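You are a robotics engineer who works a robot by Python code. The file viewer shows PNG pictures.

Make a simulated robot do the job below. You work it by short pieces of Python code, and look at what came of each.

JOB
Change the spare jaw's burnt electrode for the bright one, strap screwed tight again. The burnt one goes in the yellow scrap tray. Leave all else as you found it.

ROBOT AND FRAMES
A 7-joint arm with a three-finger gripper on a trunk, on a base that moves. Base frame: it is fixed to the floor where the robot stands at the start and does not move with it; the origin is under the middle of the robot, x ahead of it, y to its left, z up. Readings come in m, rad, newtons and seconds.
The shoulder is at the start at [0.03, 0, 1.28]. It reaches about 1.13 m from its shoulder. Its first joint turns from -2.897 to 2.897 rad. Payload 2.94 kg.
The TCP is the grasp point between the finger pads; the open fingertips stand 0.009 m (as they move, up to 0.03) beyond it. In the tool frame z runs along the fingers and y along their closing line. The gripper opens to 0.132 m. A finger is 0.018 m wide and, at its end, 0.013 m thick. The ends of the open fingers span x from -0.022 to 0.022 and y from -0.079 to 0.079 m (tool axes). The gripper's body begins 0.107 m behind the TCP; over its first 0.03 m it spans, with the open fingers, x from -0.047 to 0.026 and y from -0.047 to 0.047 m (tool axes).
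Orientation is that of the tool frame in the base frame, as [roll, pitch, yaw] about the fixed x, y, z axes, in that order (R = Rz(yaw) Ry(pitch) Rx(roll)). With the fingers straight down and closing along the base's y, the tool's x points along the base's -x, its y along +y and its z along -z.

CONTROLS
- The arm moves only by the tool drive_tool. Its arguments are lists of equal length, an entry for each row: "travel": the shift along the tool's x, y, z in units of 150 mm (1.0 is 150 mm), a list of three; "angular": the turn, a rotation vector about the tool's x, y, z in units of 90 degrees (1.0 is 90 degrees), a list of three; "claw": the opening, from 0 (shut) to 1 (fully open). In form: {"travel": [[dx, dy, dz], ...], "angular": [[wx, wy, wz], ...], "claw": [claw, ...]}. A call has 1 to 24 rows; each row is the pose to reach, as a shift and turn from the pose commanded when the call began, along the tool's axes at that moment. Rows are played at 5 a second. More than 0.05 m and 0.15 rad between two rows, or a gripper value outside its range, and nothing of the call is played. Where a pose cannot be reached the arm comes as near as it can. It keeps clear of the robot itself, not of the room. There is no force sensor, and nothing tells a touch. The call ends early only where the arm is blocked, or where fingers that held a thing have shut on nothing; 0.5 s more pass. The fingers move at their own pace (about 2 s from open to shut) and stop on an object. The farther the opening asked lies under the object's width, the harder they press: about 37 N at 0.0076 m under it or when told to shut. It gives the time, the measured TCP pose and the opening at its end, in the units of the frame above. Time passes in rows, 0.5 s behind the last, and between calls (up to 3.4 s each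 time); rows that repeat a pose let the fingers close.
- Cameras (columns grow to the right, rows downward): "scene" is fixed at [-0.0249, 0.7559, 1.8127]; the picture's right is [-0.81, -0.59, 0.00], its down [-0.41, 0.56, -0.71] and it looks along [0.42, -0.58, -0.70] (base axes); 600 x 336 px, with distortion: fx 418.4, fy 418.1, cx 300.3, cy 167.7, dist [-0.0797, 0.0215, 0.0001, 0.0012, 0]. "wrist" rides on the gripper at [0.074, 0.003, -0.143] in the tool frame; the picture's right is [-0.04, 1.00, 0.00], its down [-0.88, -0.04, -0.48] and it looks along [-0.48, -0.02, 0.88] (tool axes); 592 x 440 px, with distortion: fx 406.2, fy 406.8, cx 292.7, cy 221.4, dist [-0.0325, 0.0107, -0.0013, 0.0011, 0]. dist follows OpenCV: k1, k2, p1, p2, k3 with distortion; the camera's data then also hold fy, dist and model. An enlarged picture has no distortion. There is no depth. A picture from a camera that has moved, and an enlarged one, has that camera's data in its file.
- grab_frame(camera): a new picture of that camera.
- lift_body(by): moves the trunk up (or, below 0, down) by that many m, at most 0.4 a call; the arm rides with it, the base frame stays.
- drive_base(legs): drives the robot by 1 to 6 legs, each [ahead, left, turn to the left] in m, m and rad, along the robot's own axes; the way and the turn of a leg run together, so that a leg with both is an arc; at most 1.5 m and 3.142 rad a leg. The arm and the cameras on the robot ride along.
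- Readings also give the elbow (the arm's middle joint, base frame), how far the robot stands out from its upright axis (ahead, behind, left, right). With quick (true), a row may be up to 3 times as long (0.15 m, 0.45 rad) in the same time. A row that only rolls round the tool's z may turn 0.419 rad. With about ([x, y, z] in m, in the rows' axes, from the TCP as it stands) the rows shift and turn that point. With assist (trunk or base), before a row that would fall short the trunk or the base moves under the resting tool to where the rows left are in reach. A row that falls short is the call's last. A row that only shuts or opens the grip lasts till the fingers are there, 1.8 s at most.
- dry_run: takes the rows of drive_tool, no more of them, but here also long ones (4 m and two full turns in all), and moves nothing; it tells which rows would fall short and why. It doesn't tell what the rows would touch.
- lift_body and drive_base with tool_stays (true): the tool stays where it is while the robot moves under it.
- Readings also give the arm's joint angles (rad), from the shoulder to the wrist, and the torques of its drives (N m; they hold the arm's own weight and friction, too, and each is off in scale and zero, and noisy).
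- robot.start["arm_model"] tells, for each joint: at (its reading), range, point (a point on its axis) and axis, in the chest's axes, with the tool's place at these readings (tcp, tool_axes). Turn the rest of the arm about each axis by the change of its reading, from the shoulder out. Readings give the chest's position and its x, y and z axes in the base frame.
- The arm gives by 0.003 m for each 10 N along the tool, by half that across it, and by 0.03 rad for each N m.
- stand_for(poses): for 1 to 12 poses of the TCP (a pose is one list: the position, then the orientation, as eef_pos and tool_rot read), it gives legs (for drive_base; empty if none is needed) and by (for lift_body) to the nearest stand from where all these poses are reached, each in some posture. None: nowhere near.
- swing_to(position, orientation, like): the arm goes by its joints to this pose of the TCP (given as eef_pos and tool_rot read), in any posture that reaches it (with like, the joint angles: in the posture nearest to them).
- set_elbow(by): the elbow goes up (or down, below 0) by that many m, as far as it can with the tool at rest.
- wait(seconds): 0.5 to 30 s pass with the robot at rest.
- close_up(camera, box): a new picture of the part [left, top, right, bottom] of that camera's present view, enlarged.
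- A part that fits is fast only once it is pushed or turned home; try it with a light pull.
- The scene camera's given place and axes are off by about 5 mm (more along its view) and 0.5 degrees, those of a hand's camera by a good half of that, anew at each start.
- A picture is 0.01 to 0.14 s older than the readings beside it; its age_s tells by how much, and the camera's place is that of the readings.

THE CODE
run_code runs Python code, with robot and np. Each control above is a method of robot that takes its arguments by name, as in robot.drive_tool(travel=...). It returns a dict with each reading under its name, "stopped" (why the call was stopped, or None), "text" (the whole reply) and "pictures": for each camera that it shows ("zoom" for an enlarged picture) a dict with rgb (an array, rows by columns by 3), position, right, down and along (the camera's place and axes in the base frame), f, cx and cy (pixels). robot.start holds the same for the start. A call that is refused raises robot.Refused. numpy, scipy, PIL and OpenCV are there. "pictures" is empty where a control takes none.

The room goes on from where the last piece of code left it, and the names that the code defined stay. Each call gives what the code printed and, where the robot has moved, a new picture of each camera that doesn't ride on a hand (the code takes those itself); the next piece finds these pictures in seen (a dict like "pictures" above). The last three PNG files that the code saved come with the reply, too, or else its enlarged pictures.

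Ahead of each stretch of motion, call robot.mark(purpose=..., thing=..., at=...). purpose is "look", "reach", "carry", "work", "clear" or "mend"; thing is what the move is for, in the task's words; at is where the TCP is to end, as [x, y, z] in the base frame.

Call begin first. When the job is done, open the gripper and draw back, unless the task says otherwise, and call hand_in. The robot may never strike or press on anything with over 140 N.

Request:
begin()

```text
The code runs in /workdir/runs/start0.
time: 0.0
eef_pos: [0.3021, -0.4312, 1.0579]
tool_rot: [-3.141, 0.0, -3.141]
gripper_width: 0.1319
joint angles: [1.009, 0.229, 0.49, 1.792, 0.002, 0.627, -1.009]
joint torques: [1.69, -23.55, -21.78, -8.86, -0.07, 0.11, -0.09]
elbow: [0.1535, -0.1933, 1.6374]
trunk travel left (down, up): [-0.343, 0.197]
robot x, y, heading: [0.0012, -0.0018, 0.005]
stands out: [0.366, 0.27, 0.27, 0.519]
chest position: [0.0038, -0.0046, 1.2785]
chest axes: [[1.0, 0.0, -0.0026], [0.0, 1.0, 0.0023], [0.0026, -0.0023, 1.0]]
at 0 s; pictures: scene
```

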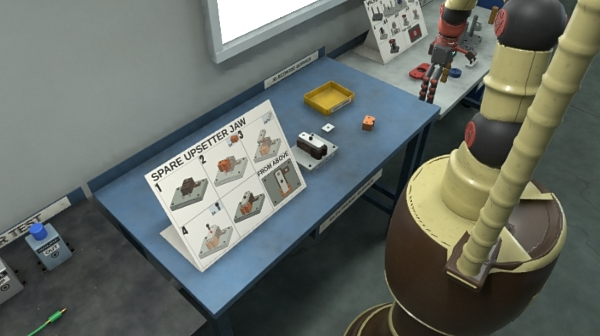

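```python
from PIL import Image
import json
def save(p,name):
    Image.fromarray(np.asarray(p['rgb']).astype('uint8')).save(name)
r=robot.close_up(camera="scene",box=[140,95,320,275]); print(r['text']); 
p=r['pictures']['zoom']; print({k:v for k,v in p.items() if k!='rgb'}, p['rgb'].shape); save(p,'a.png')
r=robot.close_up(camera="scene",box=[285,75,395,180]); save(r['pictures']['zoom'],'b.png')
r=robot.grab_frame(camera="wrist"); save(r['pictures']['wrist'],'c.png')
print(robot.start['arm_model'])
print(robot.start.keys())
```

```text
1.81 times; it has an f, cx and cy of its own
{'position': array([-0.0249,  0.7559,  1.8127]), 'right': array([-0.806, -0.592,  0.   ]), 'down': array([-0.414 ,  0.5637, -0.7147]), 'along': array([ 0.4231, -0.576 , -0.6994]), 'f': 758.3, 'cx': 430.0, 'cy': 133.7, 'age_s': 0.04} (332, 600, 3)
{'at': [1.00828, 0.22934, 0.49061, 1.79298, 0.00087, 0.62657, -1.00897], 'range': [[-2.86234, 2.86234], [-1.46608, 2.05949], [-0.45379, 1.65806], [0.03491, 2.56563], [-2.86234, 2.86234], [-2.00713, 2.00713], [-3.00197, 3.00197]], 'point': [[0.0271, 0.0026, -0.1769], [0.0267, 0.003, 0.0011], [0.0532, -0.0395, 0.2191], [0.1482, -0.1903, 0.3604], [0.2077, -0.2847, 0.2783], [0.2964, -0.4248, 0.0519], [0.2967, -0.4251, -0.0181]], 'axis': [[0.0026, -0.0023, -1.0], [0.8459, 0.5334, 0.001], [0.8459, 0.5334, 0.001], [0.8459, 0.5334, 0.001], [0.3158, -0.4994, -0.8068], [0.8463, 0.5328, 0.0015], [0.0042, -0.0038, -1.0]], 'slides': [False, False, False, False, False, False, False], 'tcp': [0.2975, -0.4259, -0.2161], 'tool_axes': [[-1.0, 0.0, -0.0042], [0.0, 1.0, -0.0038], [0.0042, -0.0038, -1.0]]}
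dict_keys(['stopped', 'text', 'time', 'eef_pos', 'tool_rot', 'gripper_width', 'joint angles', 'joint torques', 'elbow', 'trunk travel left (down, up)', 'robot x, y, heading', 'stands out', 'chest position', 'chest axes', 'pictures', 'arm_model'])
at 0 s; pictures: a.png, b.png, c.png
```

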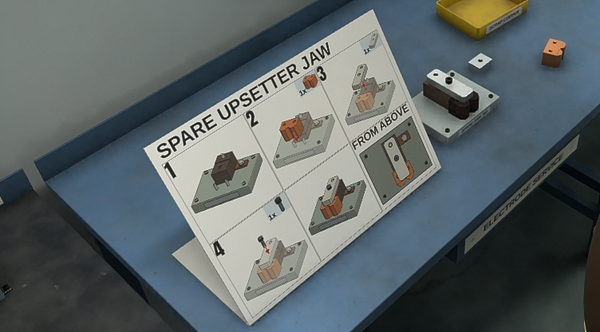

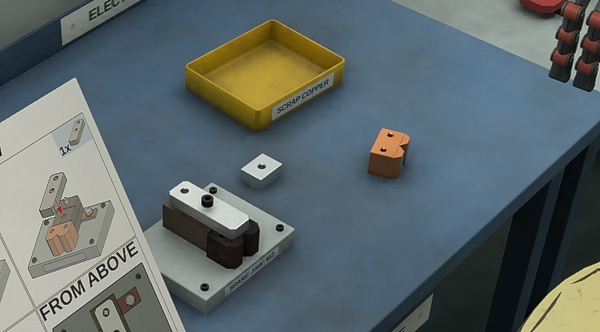

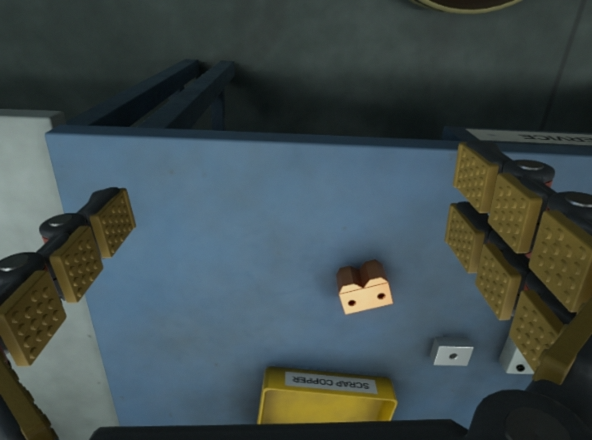

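```python
def zoom(cam,box,name,scale=1):
    r=robot.close_up(camera=cam,box=box); p=r['pictures']['zoom']
    im=Image.fromarray(np.asarray(p['rgb']).astype('uint8'))
    if scale!=1: im=im.resize((int(im.width*scale),int(im.height*scale)),Image.LANCZOS)
    im.save(name); return p
zoom("scene",[155,148,255,204],'a.png',2)
zoom("scene",[220,105,320,161],'b.png',2)
zoom("scene",[225,160,325,216],'c.png',2)
```

```text
at 0 s; pictures: a.png, b.png, c.png
```

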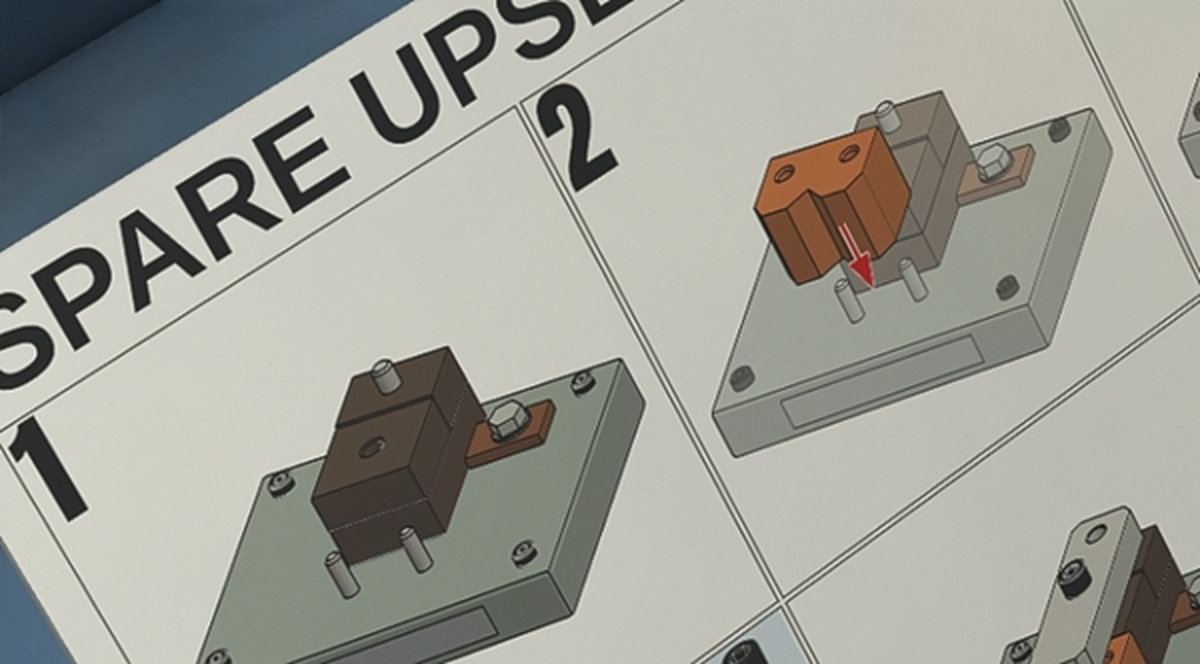

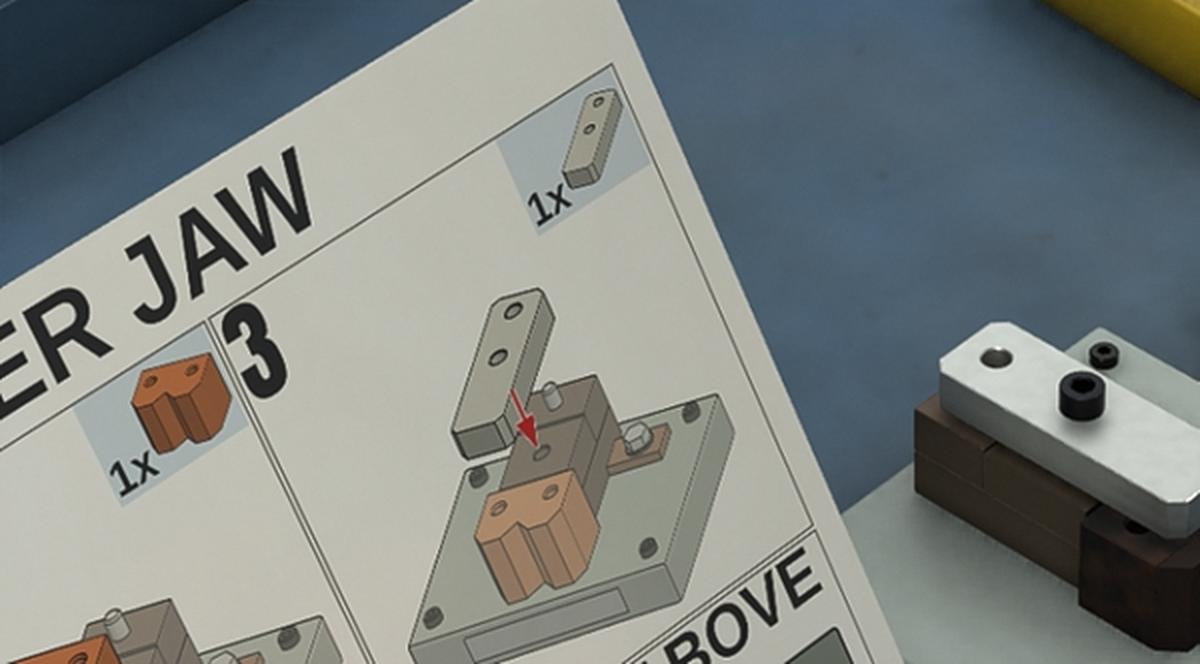

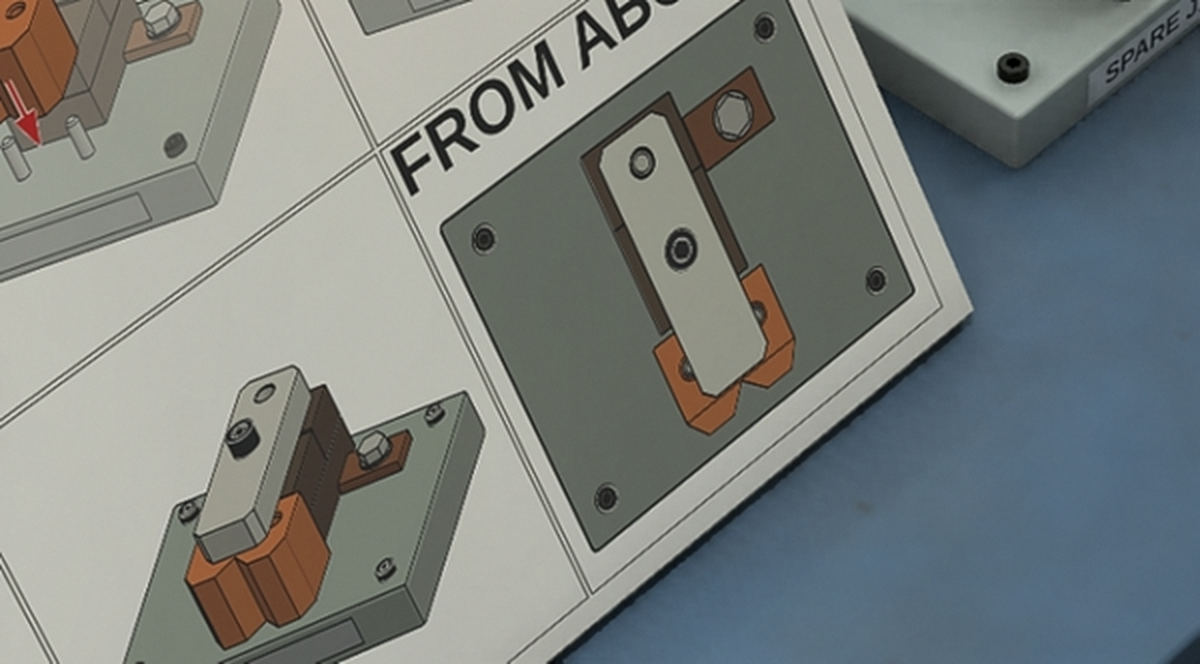

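```python
zoom("scene",[175,195,275,261],'a.png',2)
zj=zoom("scene",[280,122,360,172],'b.png',2)
ze=zoom("scene",[315,100,395,145],'c.png',2)
```

```text
at 0 s; pictures: a.png, b.png, c.png
```

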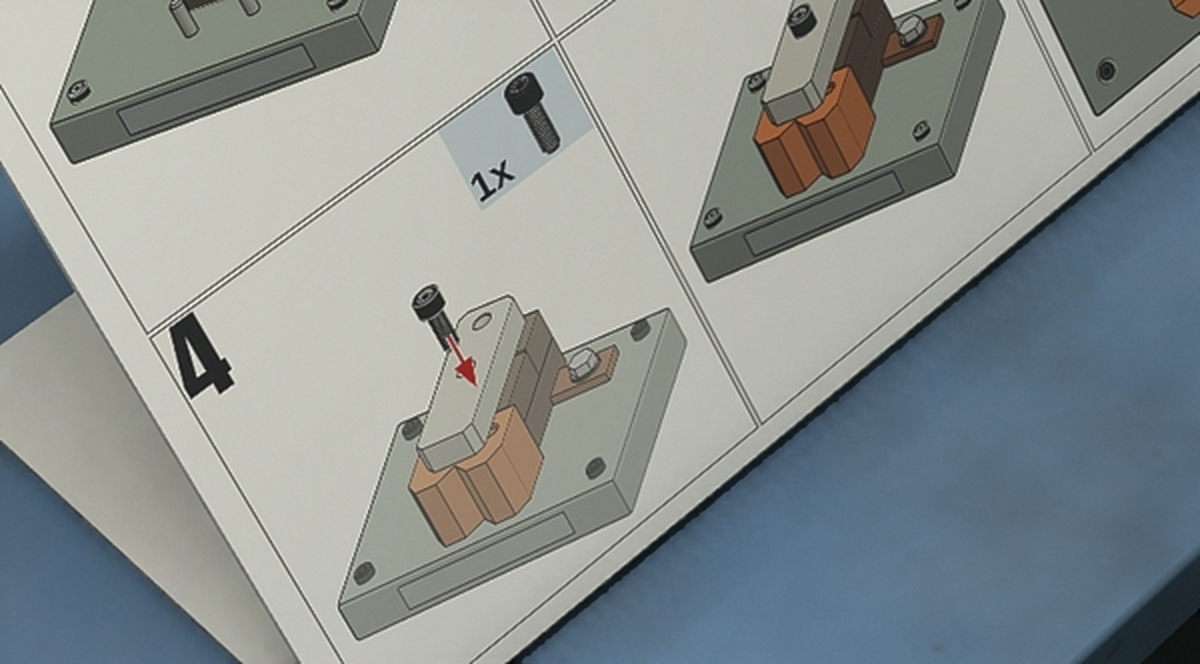

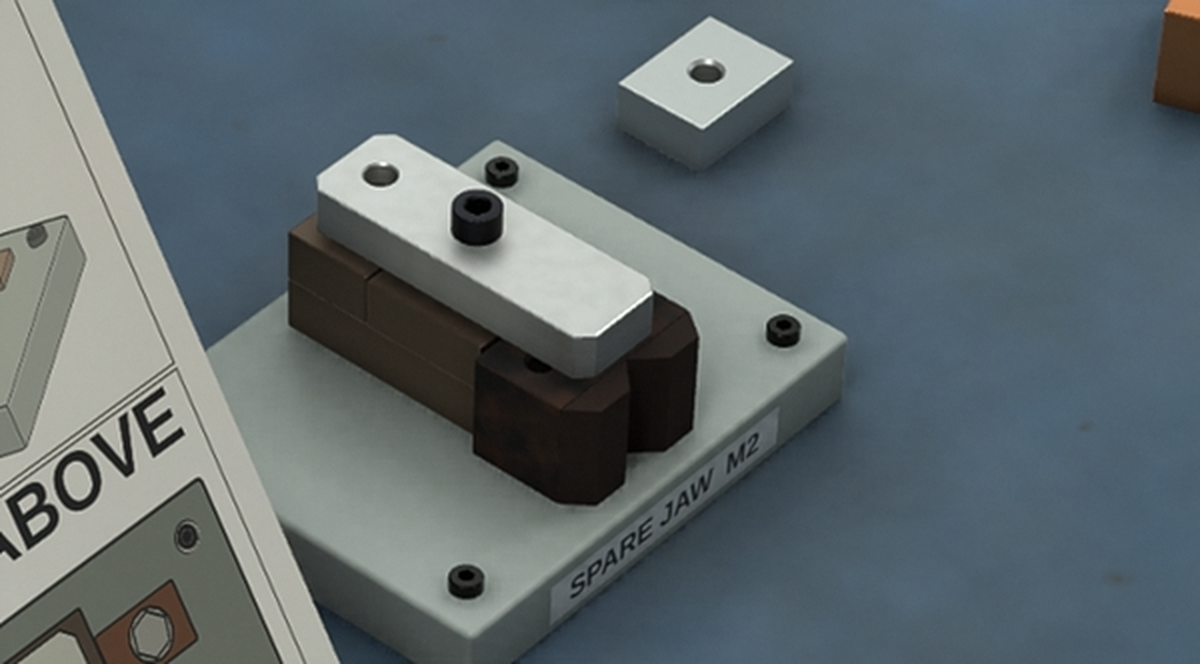

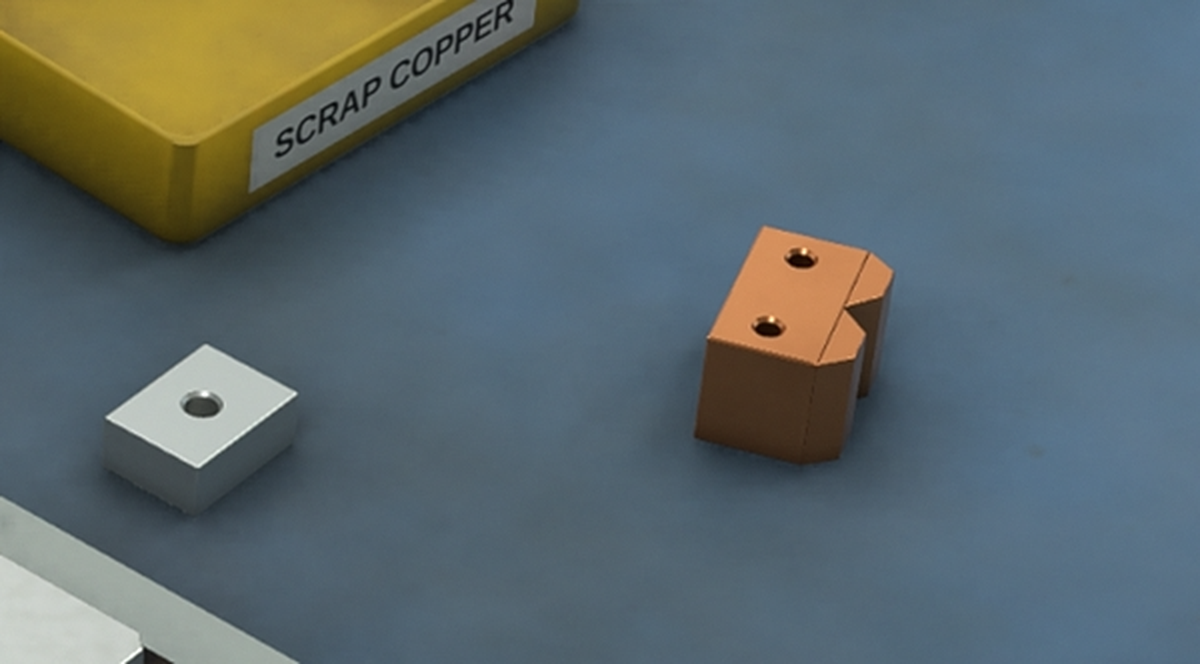

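```python
zoom("scene",[340,0,520,120],'a.png',2)
zoom("scene",[80,40,450,336],'b.png',2)
zoom("wrist",[300,230,592,440],'c.png',2)
```

```text
at 0 s; pictures: a.png, b.png, c.png
```

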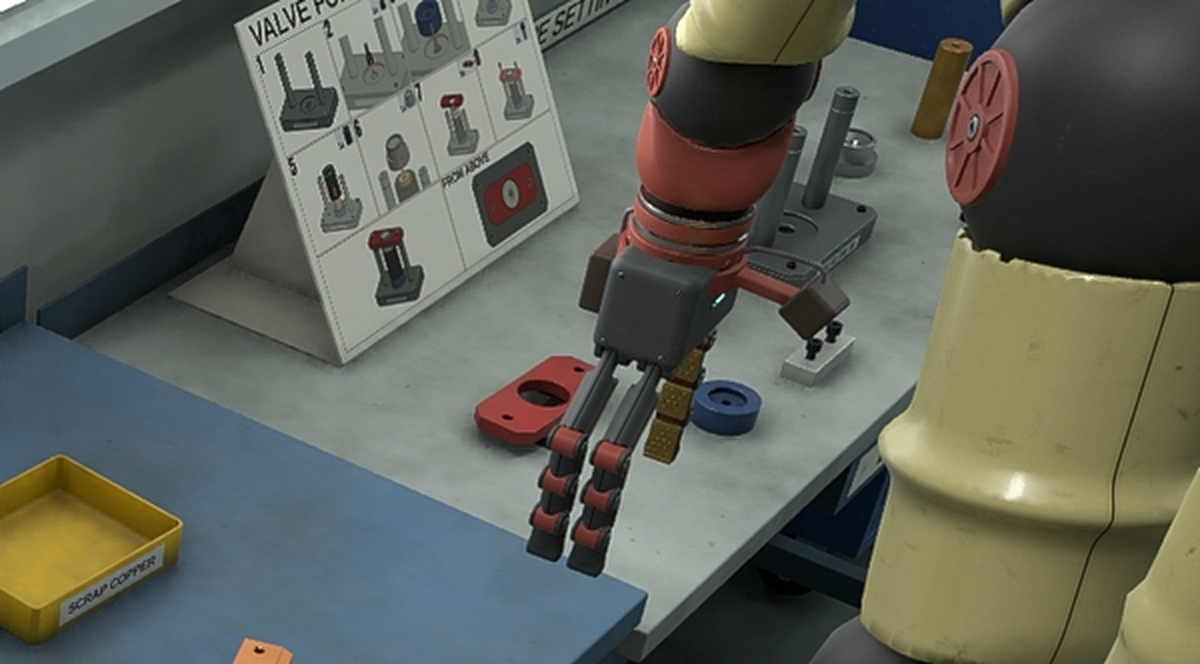

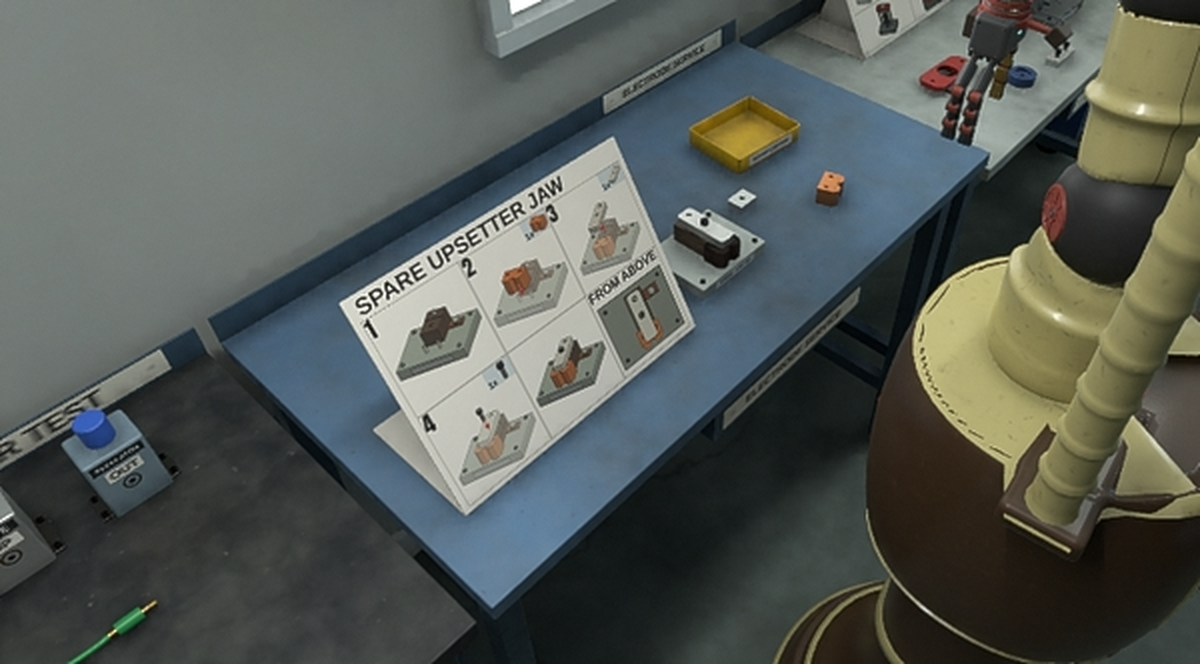

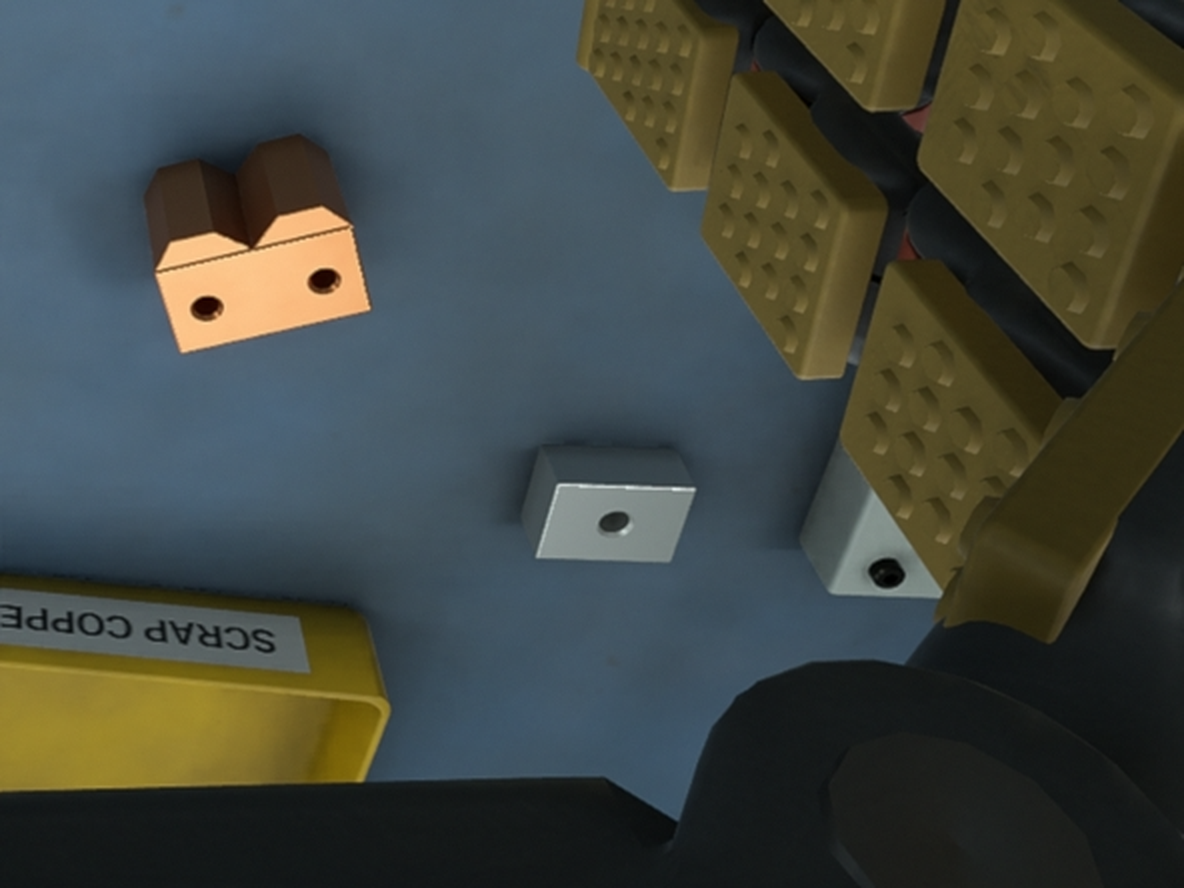

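```python
import cv2
from scipy.spatial.transform import Rotation as Rot
from PIL import ImageDraw
np.set_printoptions(precision=4,suppress=True,linewidth=150)
def ray(p,u,v):
    d=p['along']+p['right']*(u-p['cx'])/p['f']+p['down']*(v-p['cy'])/p['f']
    return np.array(p['position'],float), d/np.linalg.norm(d)
def onz(p,u,v,z):
    o,d=ray(p,u,v); return o+d*(z-o[2])/d[2]
def proj(p,X):
    d=np.array(X)-p['position']; z=d@p['along']
    return np.array([p['cx']+p['f']*(d@p['right'])/z, p['cy']+p['f']*(d@p['down'])/z])
def tri(*obs):
    A=np.zeros((3,3));b=np.zeros(3);rs=[ray(*o) for o in obs]
    for o,d in rs:
        M=np.eye(3)-np.outer(d,d);A+=M;b+=M@o
    X=np.linalg.solve(A,b)
    return X,[round(float(np.linalg.norm(np.cross(X-o,d))),4) for o,d in rs]
def show(p,name,s=2,grid=True):
    im=Image.fromarray(np.asarray(p['rgb']).astype('uint8'))
    im=im.resize((im.width*s,im.height*s),Image.LANCZOS)
    im.save(name)
def P2(p,u,v): # coordinates in the 2x picture -> picture
    return (p,(u+0.5)/2-0.5,(v+0.5)/2-0.5)
w0=zoom("wrist",[300,230,592,440],'c.png',2)
print({k:v for k,v in w0.items() if k!='rgb'},w0['rgb'].shape)
for n,a,b in [('e hole L',(768,326),(324,280)),('e hole R',(801,258),(207,308)),('e back L',(709,337),(370,310)),('e back R',(765,227),(182,352)),
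  ('holder hole',(201,404),(615,523)),('holder farL',(106,418),(671,561)),('holder farR',(206,345),(537,557)),('holder nearR',(297,394),(557,485)),('holder nearL',(198,467),(695,488))]:
    print(n,tri(P2(ze,*a),P2(w0,*b)))
print('bolt',tri(P2(zj,501,166),P2(w0,888,574)))
print('plate corner',tri(P2(zj,497,141),P2(w0,831,593)))
print('holder bottom',tri(P2(ze,194,513),P2(w0,677,450)))
```

```text
{'position': array([ 0.2308, -0.4272,  1.2014]), 'right': array([0.0416, 0.9992, 0.002 ]), 'down': array([ 0.8789, -0.0375,  0.4756]), 'along': array([ 0.4753, -0.018 , -0.8796]), 'f': 807.5, 'cx': -14.4, 'cy': -8.5, 'age_s': 0.051} (444, 592, 3)
e hole L (array([ 0.491 , -0.3482,  0.8776]), [0.003, 0.003])
e hole R (array([ 0.4984, -0.3774,  0.8776]), [0.0033, 0.0033])
e back L (array([ 0.5008, -0.336 ,  0.8778]), [0.0032, 0.0032])
e back R (array([ 0.5122, -0.3834,  0.8777]), [0.0035, 0.0035])
holder hole (array([ 0.5956, -0.2551,  0.8635]), [0.0027, 0.0027])
holder farL (array([ 0.6113, -0.2366,  0.8638]), [0.0028, 0.0028])
holder farR (array([ 0.608 , -0.2759,  0.8634]), [0.0031, 0.0031])
holder nearR (array([ 0.5797, -0.2736,  0.8628]), [0.0032, 0.0032])
holder nearL (array([ 0.5827, -0.2343,  0.8635]), [0.0027, 0.0027])
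bolt (array([ 0.6096, -0.1788,  0.8735]), [0.002, 0.002])
plate corner (array([ 0.6198, -0.1911,  0.8698]), [0.0028, 0.0028])
holder bottom (array([ 0.5827, -0.2339,  0.8489]), [0.0025, 0.0025])
at 0 s; pictures: c.png
```

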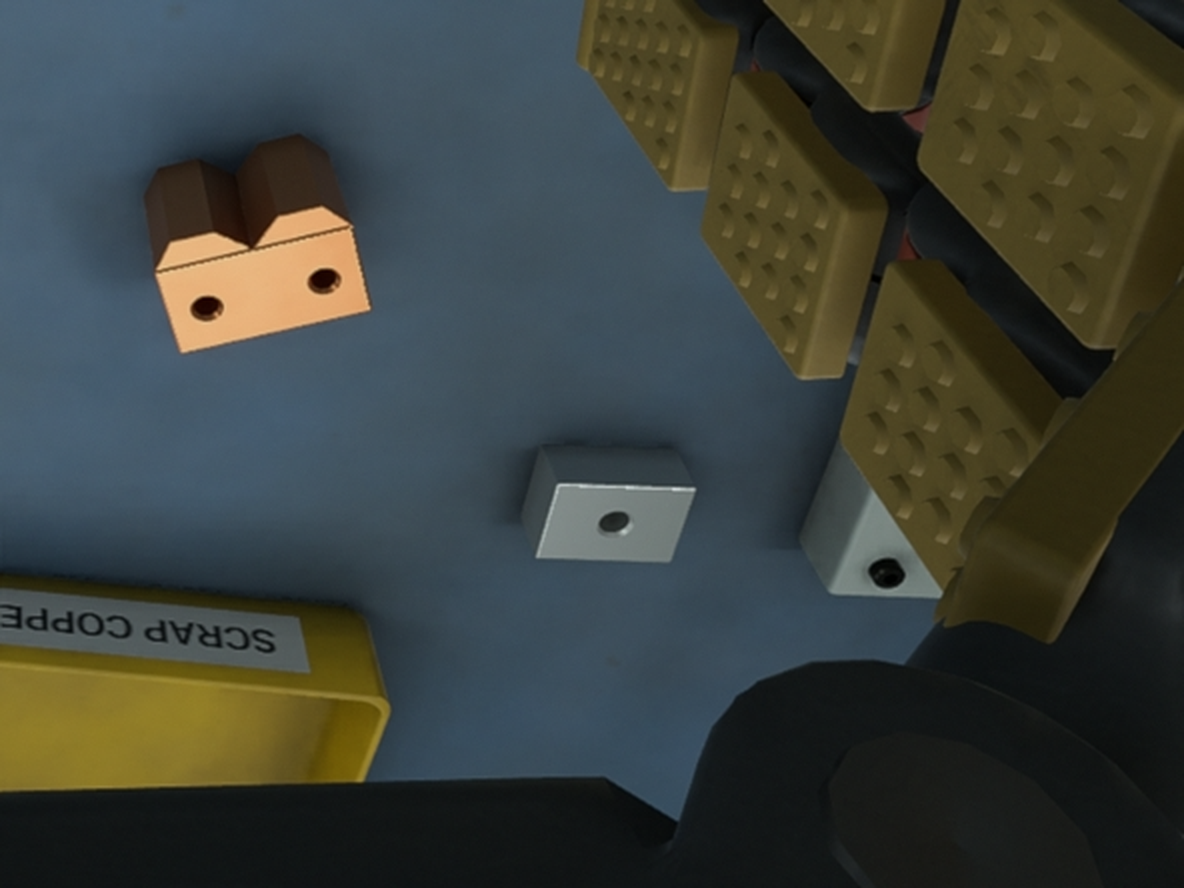

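```python
for n,a,z in [('plate farR',(497,141),.869),('plate nearR',(846,338),.869),('plate nearL',(472,639),.869),('plate nearR bottom',(843,398),.849),
 ('el backL bottom',(474,452),.869),('el backL top',(476,365),.899),('body backL bottom',(290,324),.869),('body backL top',(289,234),.899),
 ('strap hole',(380,174),.911),('screw top',(477,206),.920),('screw base',(477,229),.911),('strap backL',(318,190),.911),('strap backL b',(318,228),.899),('strap frontL',(576,337),.911),('strap frontR',(650,279),.911),('strap backR',(397,135),.911),
 ('screw l',(451,208),.92),('screw r',(504,208),.92)]:
    print(n,onz(*P2(zj,*a),z))
zs=zoom("scene",[130,60,400,290],'a.png',2)
zk=zoom("scene",[292,126,332,152],'b.png',2)
```

```text
plate farR [ 0.6171 -0.1894  0.869 ]
plate nearR [ 0.4996 -0.1777  0.869 ]
plate nearL [ 0.5135 -0.0316  0.869 ]
plate nearR bottom [ 0.4988 -0.1773  0.849 ]
el backL bottom [ 0.5516 -0.0862  0.869 ]
el backL top [ 0.5511 -0.0855  0.899 ]
body backL bottom [ 0.6177 -0.0977  0.869 ]
body backL top [ 0.618 -0.098  0.899]
strap hole [ 0.6049 -0.1191  0.911 ]
screw top [ 0.5719 -0.1147  0.92  ]
screw base [ 0.5728 -0.1162  0.911 ]
strap backL [ 0.6138 -0.1048  0.911 ]
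strap backL b [ 0.6134 -0.1042  0.899 ]
strap frontL [ 0.5298 -0.0973  0.911 ]
strap frontR [ 0.5273 -0.126   0.911 ]
strap backR [ 0.6105 -0.1342  0.911 ]
screw l [ 0.5766 -0.1102  0.92  ]
screw r [ 0.566 -0.118  0.92 ]
at 0 s; pictures: a.png, b.png
```

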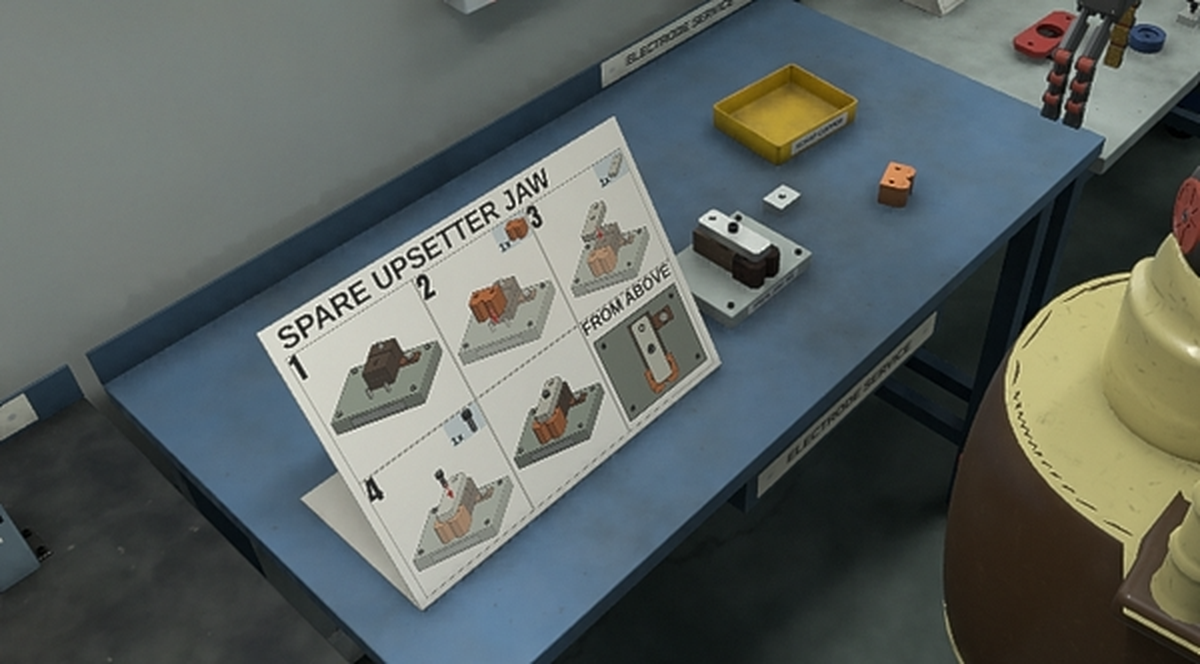

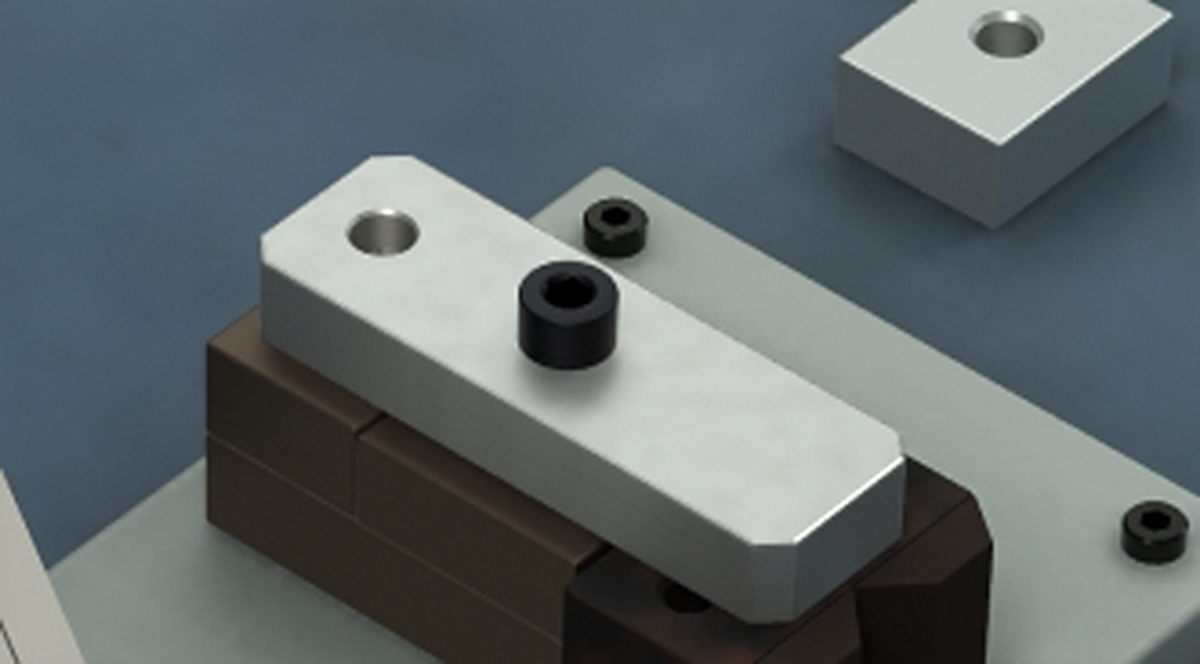

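```python
for n,a,z in [('card bl',(425,608),.848),('card br',(720,365),.848),('card foot',(301,498),.848),('tray near',(779,165),.848),('tray left',(714,125),.848),('tray right',(856,120),.848),
 ('tray near top',(779,145),.875),('tray l top',(714,106),.875),('tray r top',(857,100),.875),('tray far top',(791,65),.875),('table corner',(1104,138),.848)]:
    print(n,onz(*P2(zs,*a),z))
for z in (1.0,1.05,1.1):
    print(z,onz(*P2(zs,258,333),z),onz(*P2(zs,614,117),z))
am=robot.start['arm_model']
def fk(q,chest=None):
    T=np.eye(4)
    for i in range(7):
        a=np.array(am['axis'][i]);a/=np.linalg.norm(a);p=np.array(am['point'][i])
        R=Rot.from_rotvec(a*(q[i]-am['at'][i])).as_matrix()
        M=np.eye(4);M[:3,:3]=R;M[:3,3]=p-R@p;T=T@M
    E=np.eye(4);E[:3,:3]=np.array(am['tool_axes']).T;E[:3,3]=am['tcp']
    return T@E
print(fk(robot.start['joint angles']))
def Rdown(yaw):  # yaw=0: start orientation
    return Rot.from_euler('z',yaw).as_matrix()@np.diag([-1.,1,-1])
cur_p=np.array(robot.start['eef_pos']);cur_R=Rot.from_euler('xyz',robot.start['tool_rot']).as_matrix()
def rows(poses):
    tr=[list(cur_R.T@(np.array(p)-cur_p)/.15) for p,R,c in poses]
    an=[list(Rot.from_matrix(cur_R.T@R).as_rotvec()/(np.pi/2)) for p,R,c in poses]
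    return dict(travel=[[float(x) for x in t] for t in tr],angular=[[float(x) for x in t] for t in an],claw=[float(c) for p,R,c in poses])
print(robot.dry_run(**rows([([.572,-.115,.98],Rdown(-.1),.4),([.572,-.115,.93],Rdown(-.1),.4),([.70,-.38,.93],Rdown(-.1),.4)]))['text'])
```

```text
card bl [0.5341 0.4324 0.848 ]
card br [0.4934 0.0204 0.848 ]
card foot [0.7259 0.4173 0.848 ]
tray near [ 0.6429 -0.322   0.848 ]
tray left [ 0.7662 -0.3443  0.848 ]
tray right [ 0.6133 -0.4713  0.848 ]
tray near top [ 0.6482 -0.3279  0.875 ]
tray l top [ 0.7702 -0.3496  0.875 ]
tray r top [ 0.6189 -0.4786  0.875 ]
tray far top [ 0.741  -0.4981  0.875 ]
table corner [ 0.3175 -0.6362  0.848 ]
1.0 [0.7953 0.3657 1.    ] [ 0.746  -0.1141  1.    ]
1.05 [0.7448 0.3897 1.05  ] [ 0.6986 -0.0606  1.05  ]
1.1 [0.6944 0.4137 1.1   ] [ 0.6512 -0.007   1.1   ]
[[-1.      0.0016  0.0056  0.2978]
 [ 0.0016  1.     -0.0047 -0.4267]
 [-0.0056 -0.0047 -1.     -0.2154]
 [ 0.      0.      0.      1.    ]]
every row is in reach
at 0 s; pictures: scene
```

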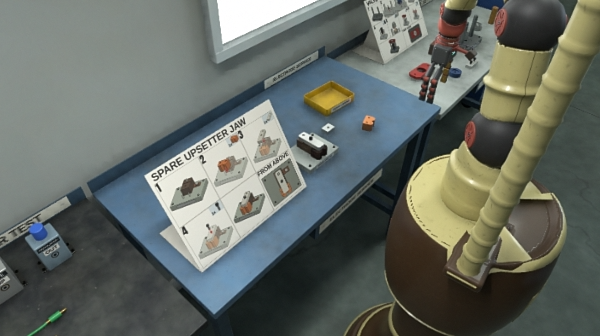

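```python
last=dict(robot.start)
cur_p=np.array(robot.start['eef_pos']);cur_R=Rdown(0);cur_yaw=0.;cur_c=1.0
LOG=[];PICS={}
def mR(r): return Rot.from_euler('xyz',r['tool_rot']).as_matrix()
def rep(r):
    R=mR(r); yaw=np.arctan2(-R[1,0],-R[0,0])
    print('t',r['time'],'stop',r['stopped'],'pos',np.array(r['eef_pos']),'err mm',np.round(1000*(np.array(r['eef_pos'])-cur_p),1),'yaw %.3f'%yaw,'rot err',Rot.from_matrix(R@cur_R.T).as_rotvec(),'w',r['gripper_width'])
    print('   q',r['joint angles'],'tau',r['joint torques'],'chest',r['chest position'])
def play(seq,quiet=False,**kw):
    # seq: list of (pos,yaw,claw)
    global cur_p,cur_R,cur_yaw,cur_c,last
    r=robot.drive_tool(**rows([(p,Rdown(y),c) for p,y,c in seq]),**kw)
    p,y,c=seq[-1]; cur_p=np.array(p,float);cur_R=Rdown(y);cur_yaw=y;cur_c=c;last=r
    LOG.append((cur_p.copy(),y,c,{k:v for k,v in r.items() if k!='pictures'}))
    if not quiet: rep(r)
    if r['stopped']: print(r['text'])
    return r
def ease(n,a=0.25):
    # trapezoid speed profile, n samples ending at 1
    t=(np.arange(n*20)+.5)/(n*20); v=np.minimum(1,np.minimum(t,1-t)/a+0.15); s=np.cumsum(v); s/=s[-1]
    return s[19::20]
def path(wps,step=0.035,dyaw=0.14,nmin=2,blend=0.03,a=0.25):
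    # wps: list of (pos,yaw,claw) after the present pose; rounded corners
    P=[np.r_[cur_p,cur_yaw,cur_c]]+[np.r_[p,y,c] for p,y,c in wps]
    pts=[P[0]]
    for i in range(1,len(P)-1):
        l0=np.linalg.norm(P[i][:3]-P[i-1][:3])+1e-9;l1=np.linalg.norm(P[i+1][:3]-P[i][:3])+1e-9
        A=P[i]+(P[i-1]-P[i])*min(.45,blend/l0);B=P[i]+(P[i+1]-P[i])*min(.45,blend/l1)
        for t in np.linspace(0,1,12): pts.append((1-t)**2*A+2*t*(1-t)*P[i]+t*t*B)
    pts.append(P[-1]);pts=np.array(pts)
    d=np.maximum(np.linalg.norm(np.diff(pts[:,:3],axis=0),axis=1)/step,np.abs(np.diff(pts[:,3]))/dyaw)+1e-9
    s=np.r_[0,np.cumsum(d)]
    n=max(nmin,int(np.ceil(s[-1])))
    while np.max(np.diff(np.r_[0,ease(n,a)]))*s[-1]>1.0: n+=1
    u=ease(n,a)*s[-1]
    Q=np.array([np.interp(u,s,pts[:,k]) for k in range(5)]).T
    return [(q[:3],q[3],q[4]) for q in Q]
def go(wps,**kw):
    seq=path(wps,**kw)
    assert len(seq)<=24,len(seq)
    return play(seq)
def snap(key,cam,box=None,name=None,s=2):
    if box is None: box=[0,0,592,440] if cam=='wrist' else [0,0,600,336]
    box=[int(round(b)) for b in box]
    p=robot.close_up(camera=cam,box=box)['pictures']['zoom']
    p['cam']=cam;p['tp']=np.array(last['eef_pos']);p['tR']=mR(last);p['cp']=cur_p.copy();p['cR']=cur_R.copy();p['stop']=len(LOG)
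    PICS[key]=p
    if name: show(p,name,s)
    return p
snap('w0e','wrist',[315,250,415,324],'a.png');snap('w0h','wrist',[425,315,535,397],'b.png')
robot.mark(purpose="reach",thing="the strap's screw",at=[0.572,-0.115,0.945])
r=go([([0.50,-0.17,1.03],-1.6,0.25)])
print(r['text'])
snap('w1','wrist',name='c.png')
```

```text
t 4.0 stop None pos [ 0.4992 -0.1689  1.032 ] err mm [-0.8  1.1  2. ] yaw -1.598 rot err [ 0.0009 -0.0026  0.0024] w 0.0331
   q [0.347, 0.234, 0.532, 1.81, 0.005, 0.56, 1.244] tau [0.35, -23.12, -21.76, -8.28, -0.2, -0.08, 0.07] chest [0.0056, 0.0, 1.2789]
time: 4.0
eef_pos: [0.4992, -0.1689, 1.032]
tool_rot: [3.139, -0.001, 1.544]
gripper_width: 0.0331
joint angles: [0.347, 0.234, 0.532, 1.81, 0.005, 0.56, 1.244]
joint torques: [0.35, -23.12, -21.76, -8.28, -0.2, -0.08, 0.07]
elbow: [0.2531, -0.0801, 1.6317]
joints allow a turn about the tool's z of: [1.745, -4.189]
trunk travel left (down, up): [-0.343, 0.197]
robot x, y, heading: [0.0012, -0.0018, 0.005]
stands out: [0.562, 0.27, 0.273, 0.27]
chest position: [0.0056, 0.0, 1.2789]
chest axes: [[1.0, 0.0, -0.0041], [0.0, 1.0, 0.0004], [0.0041, -0.0004, 1.0]]
at 4 s; pictures: scene, a.png, b.png, c.png
```

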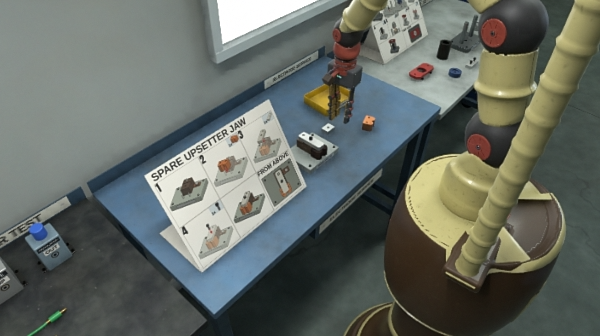

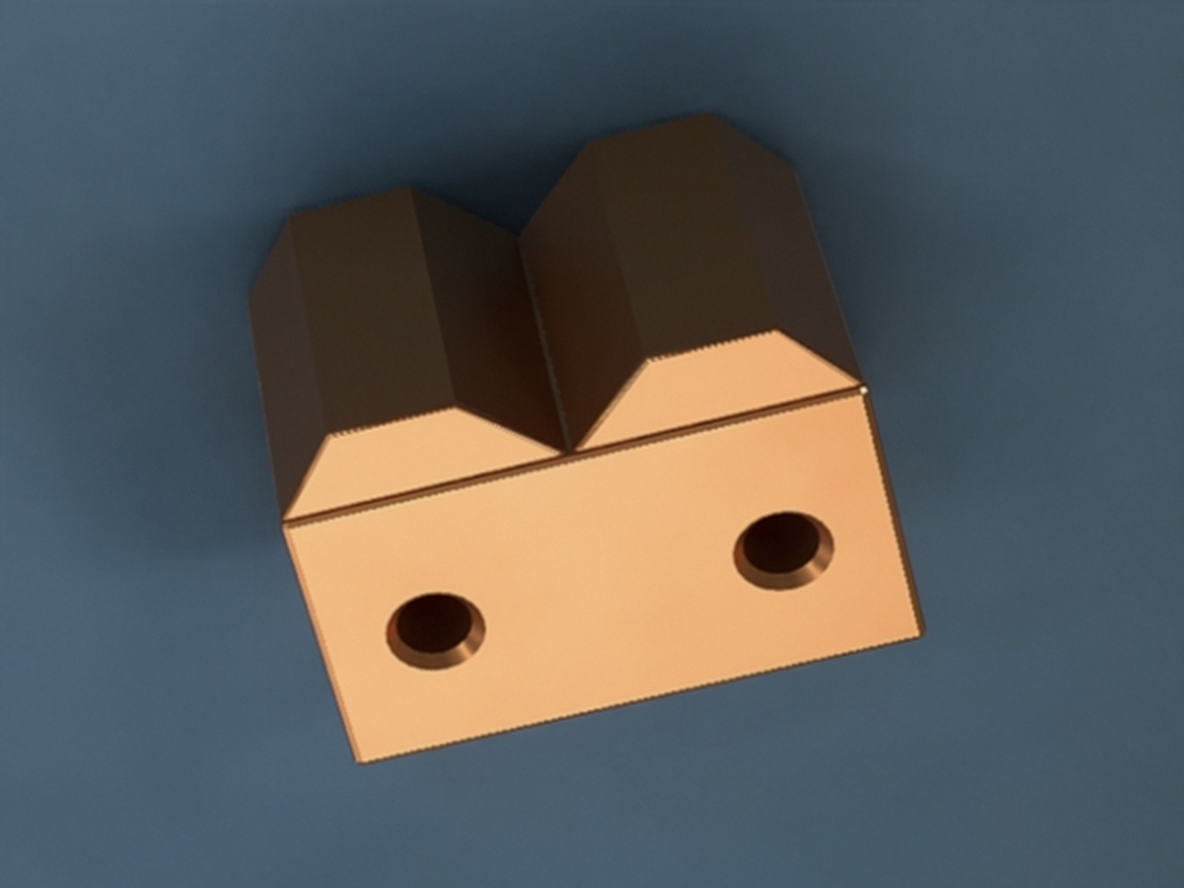

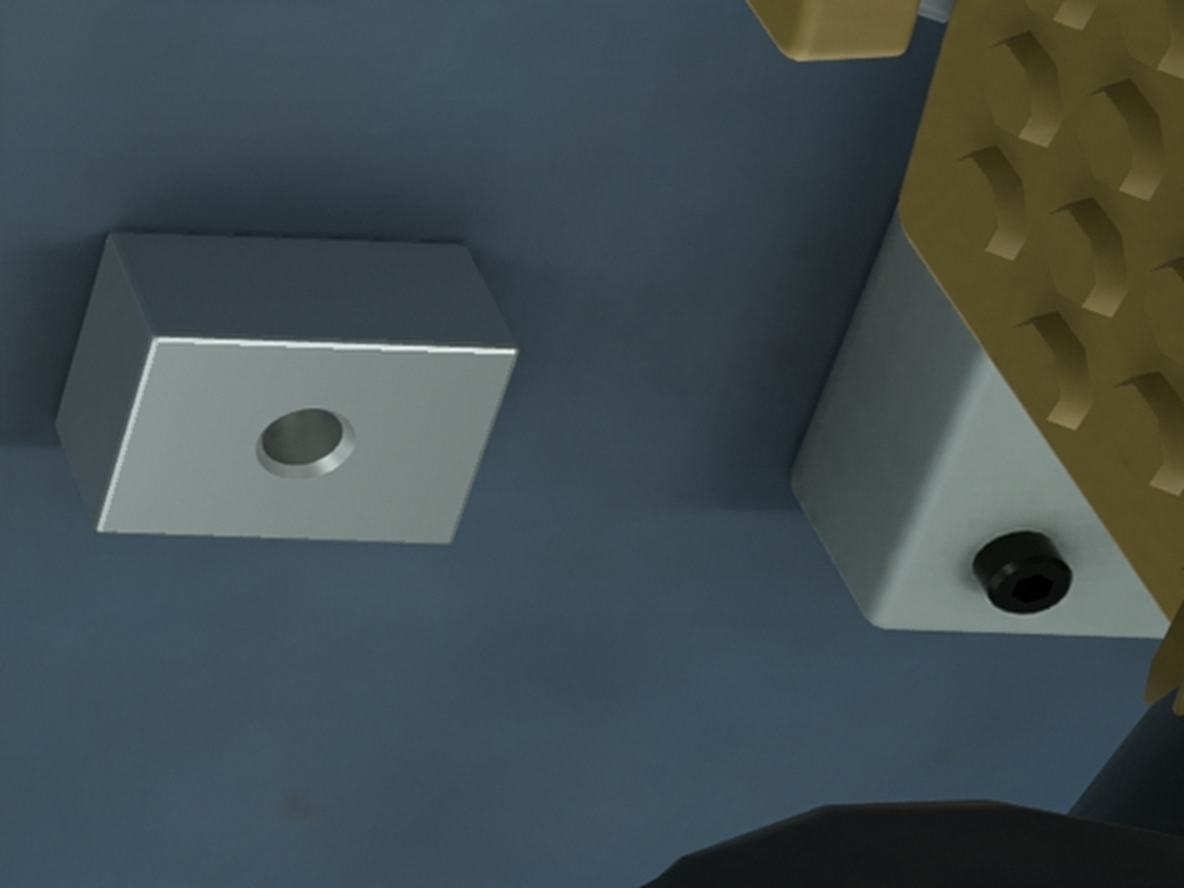

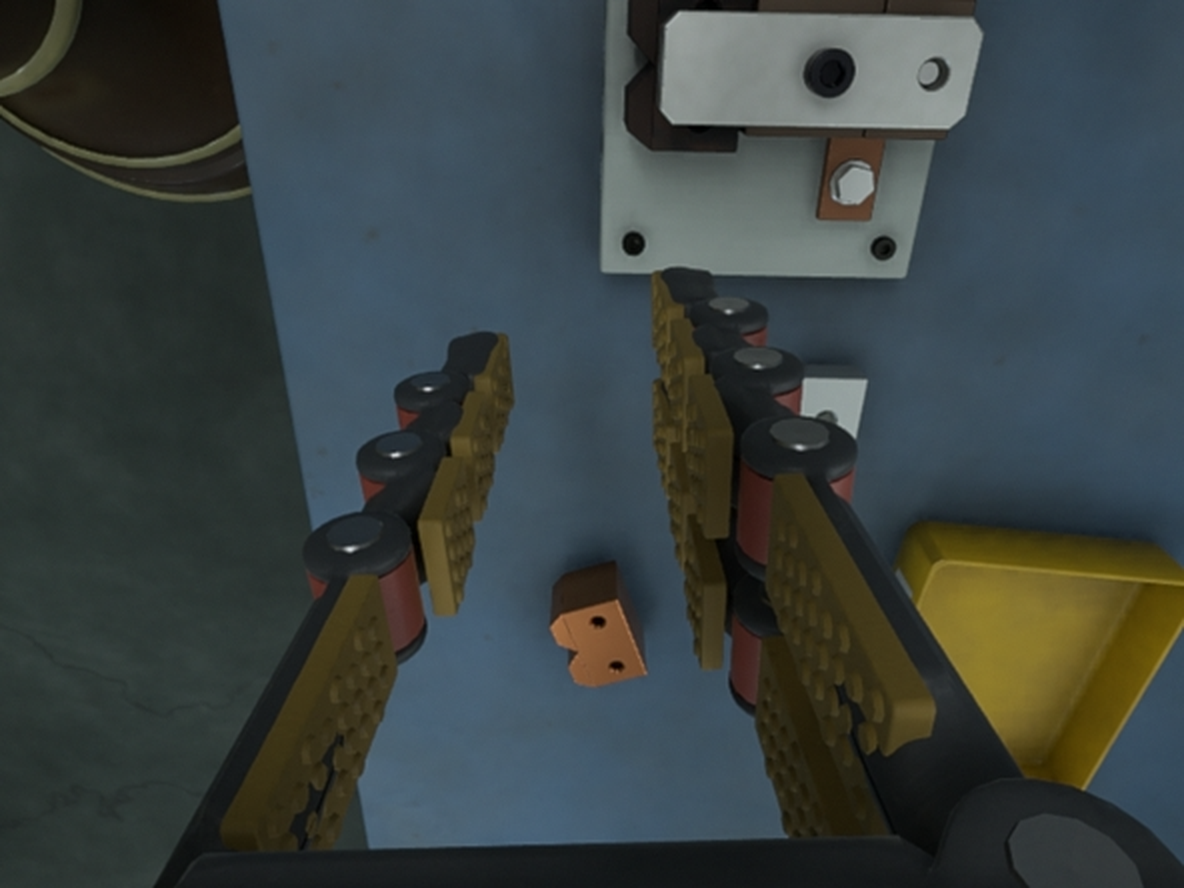

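```python
snap('w1j','wrist',[295,0,497,150],'a.png');snap('w1e','wrist',[250,275,350,349],'b.png');snap('s1f','scene',[300,78,385,126],'c.png')
snap('w1s','wrist',[393,0,493,74]);snap('w1b1','wrist',[290,80,390,154]);snap('w1b2','wrist',[385,75,485,149]);snap('w1f','wrist',[215,120,375,239])
p=PICS['w1'];print(p['tR'].T@(p['position']-p['tp']),p['tR'].T@p['right'],p['tR'].T@p['down'],p['tR'].T@p['along'])
p=PICS['w0e'];print(p['tR'].T@(p['position']-p['tp']),p['tR'].T@p['right'],p['tR'].T@p['down'],p['tR'].T@p['along'])
```

```text
[ 0.0739  0.0041 -0.1416] [-0.0406  0.9992 -0.0001] [-0.879  -0.0359 -0.4755] [-0.4751 -0.0193  0.8798]
[ 0.0713  0.004  -0.1435] [-0.0422  0.9992 -0.0026] [-0.8789 -0.0383 -0.4756] [-0.4753 -0.0178  0.8796]
at 4 s; pictures: a.png, b.png, c.png
```

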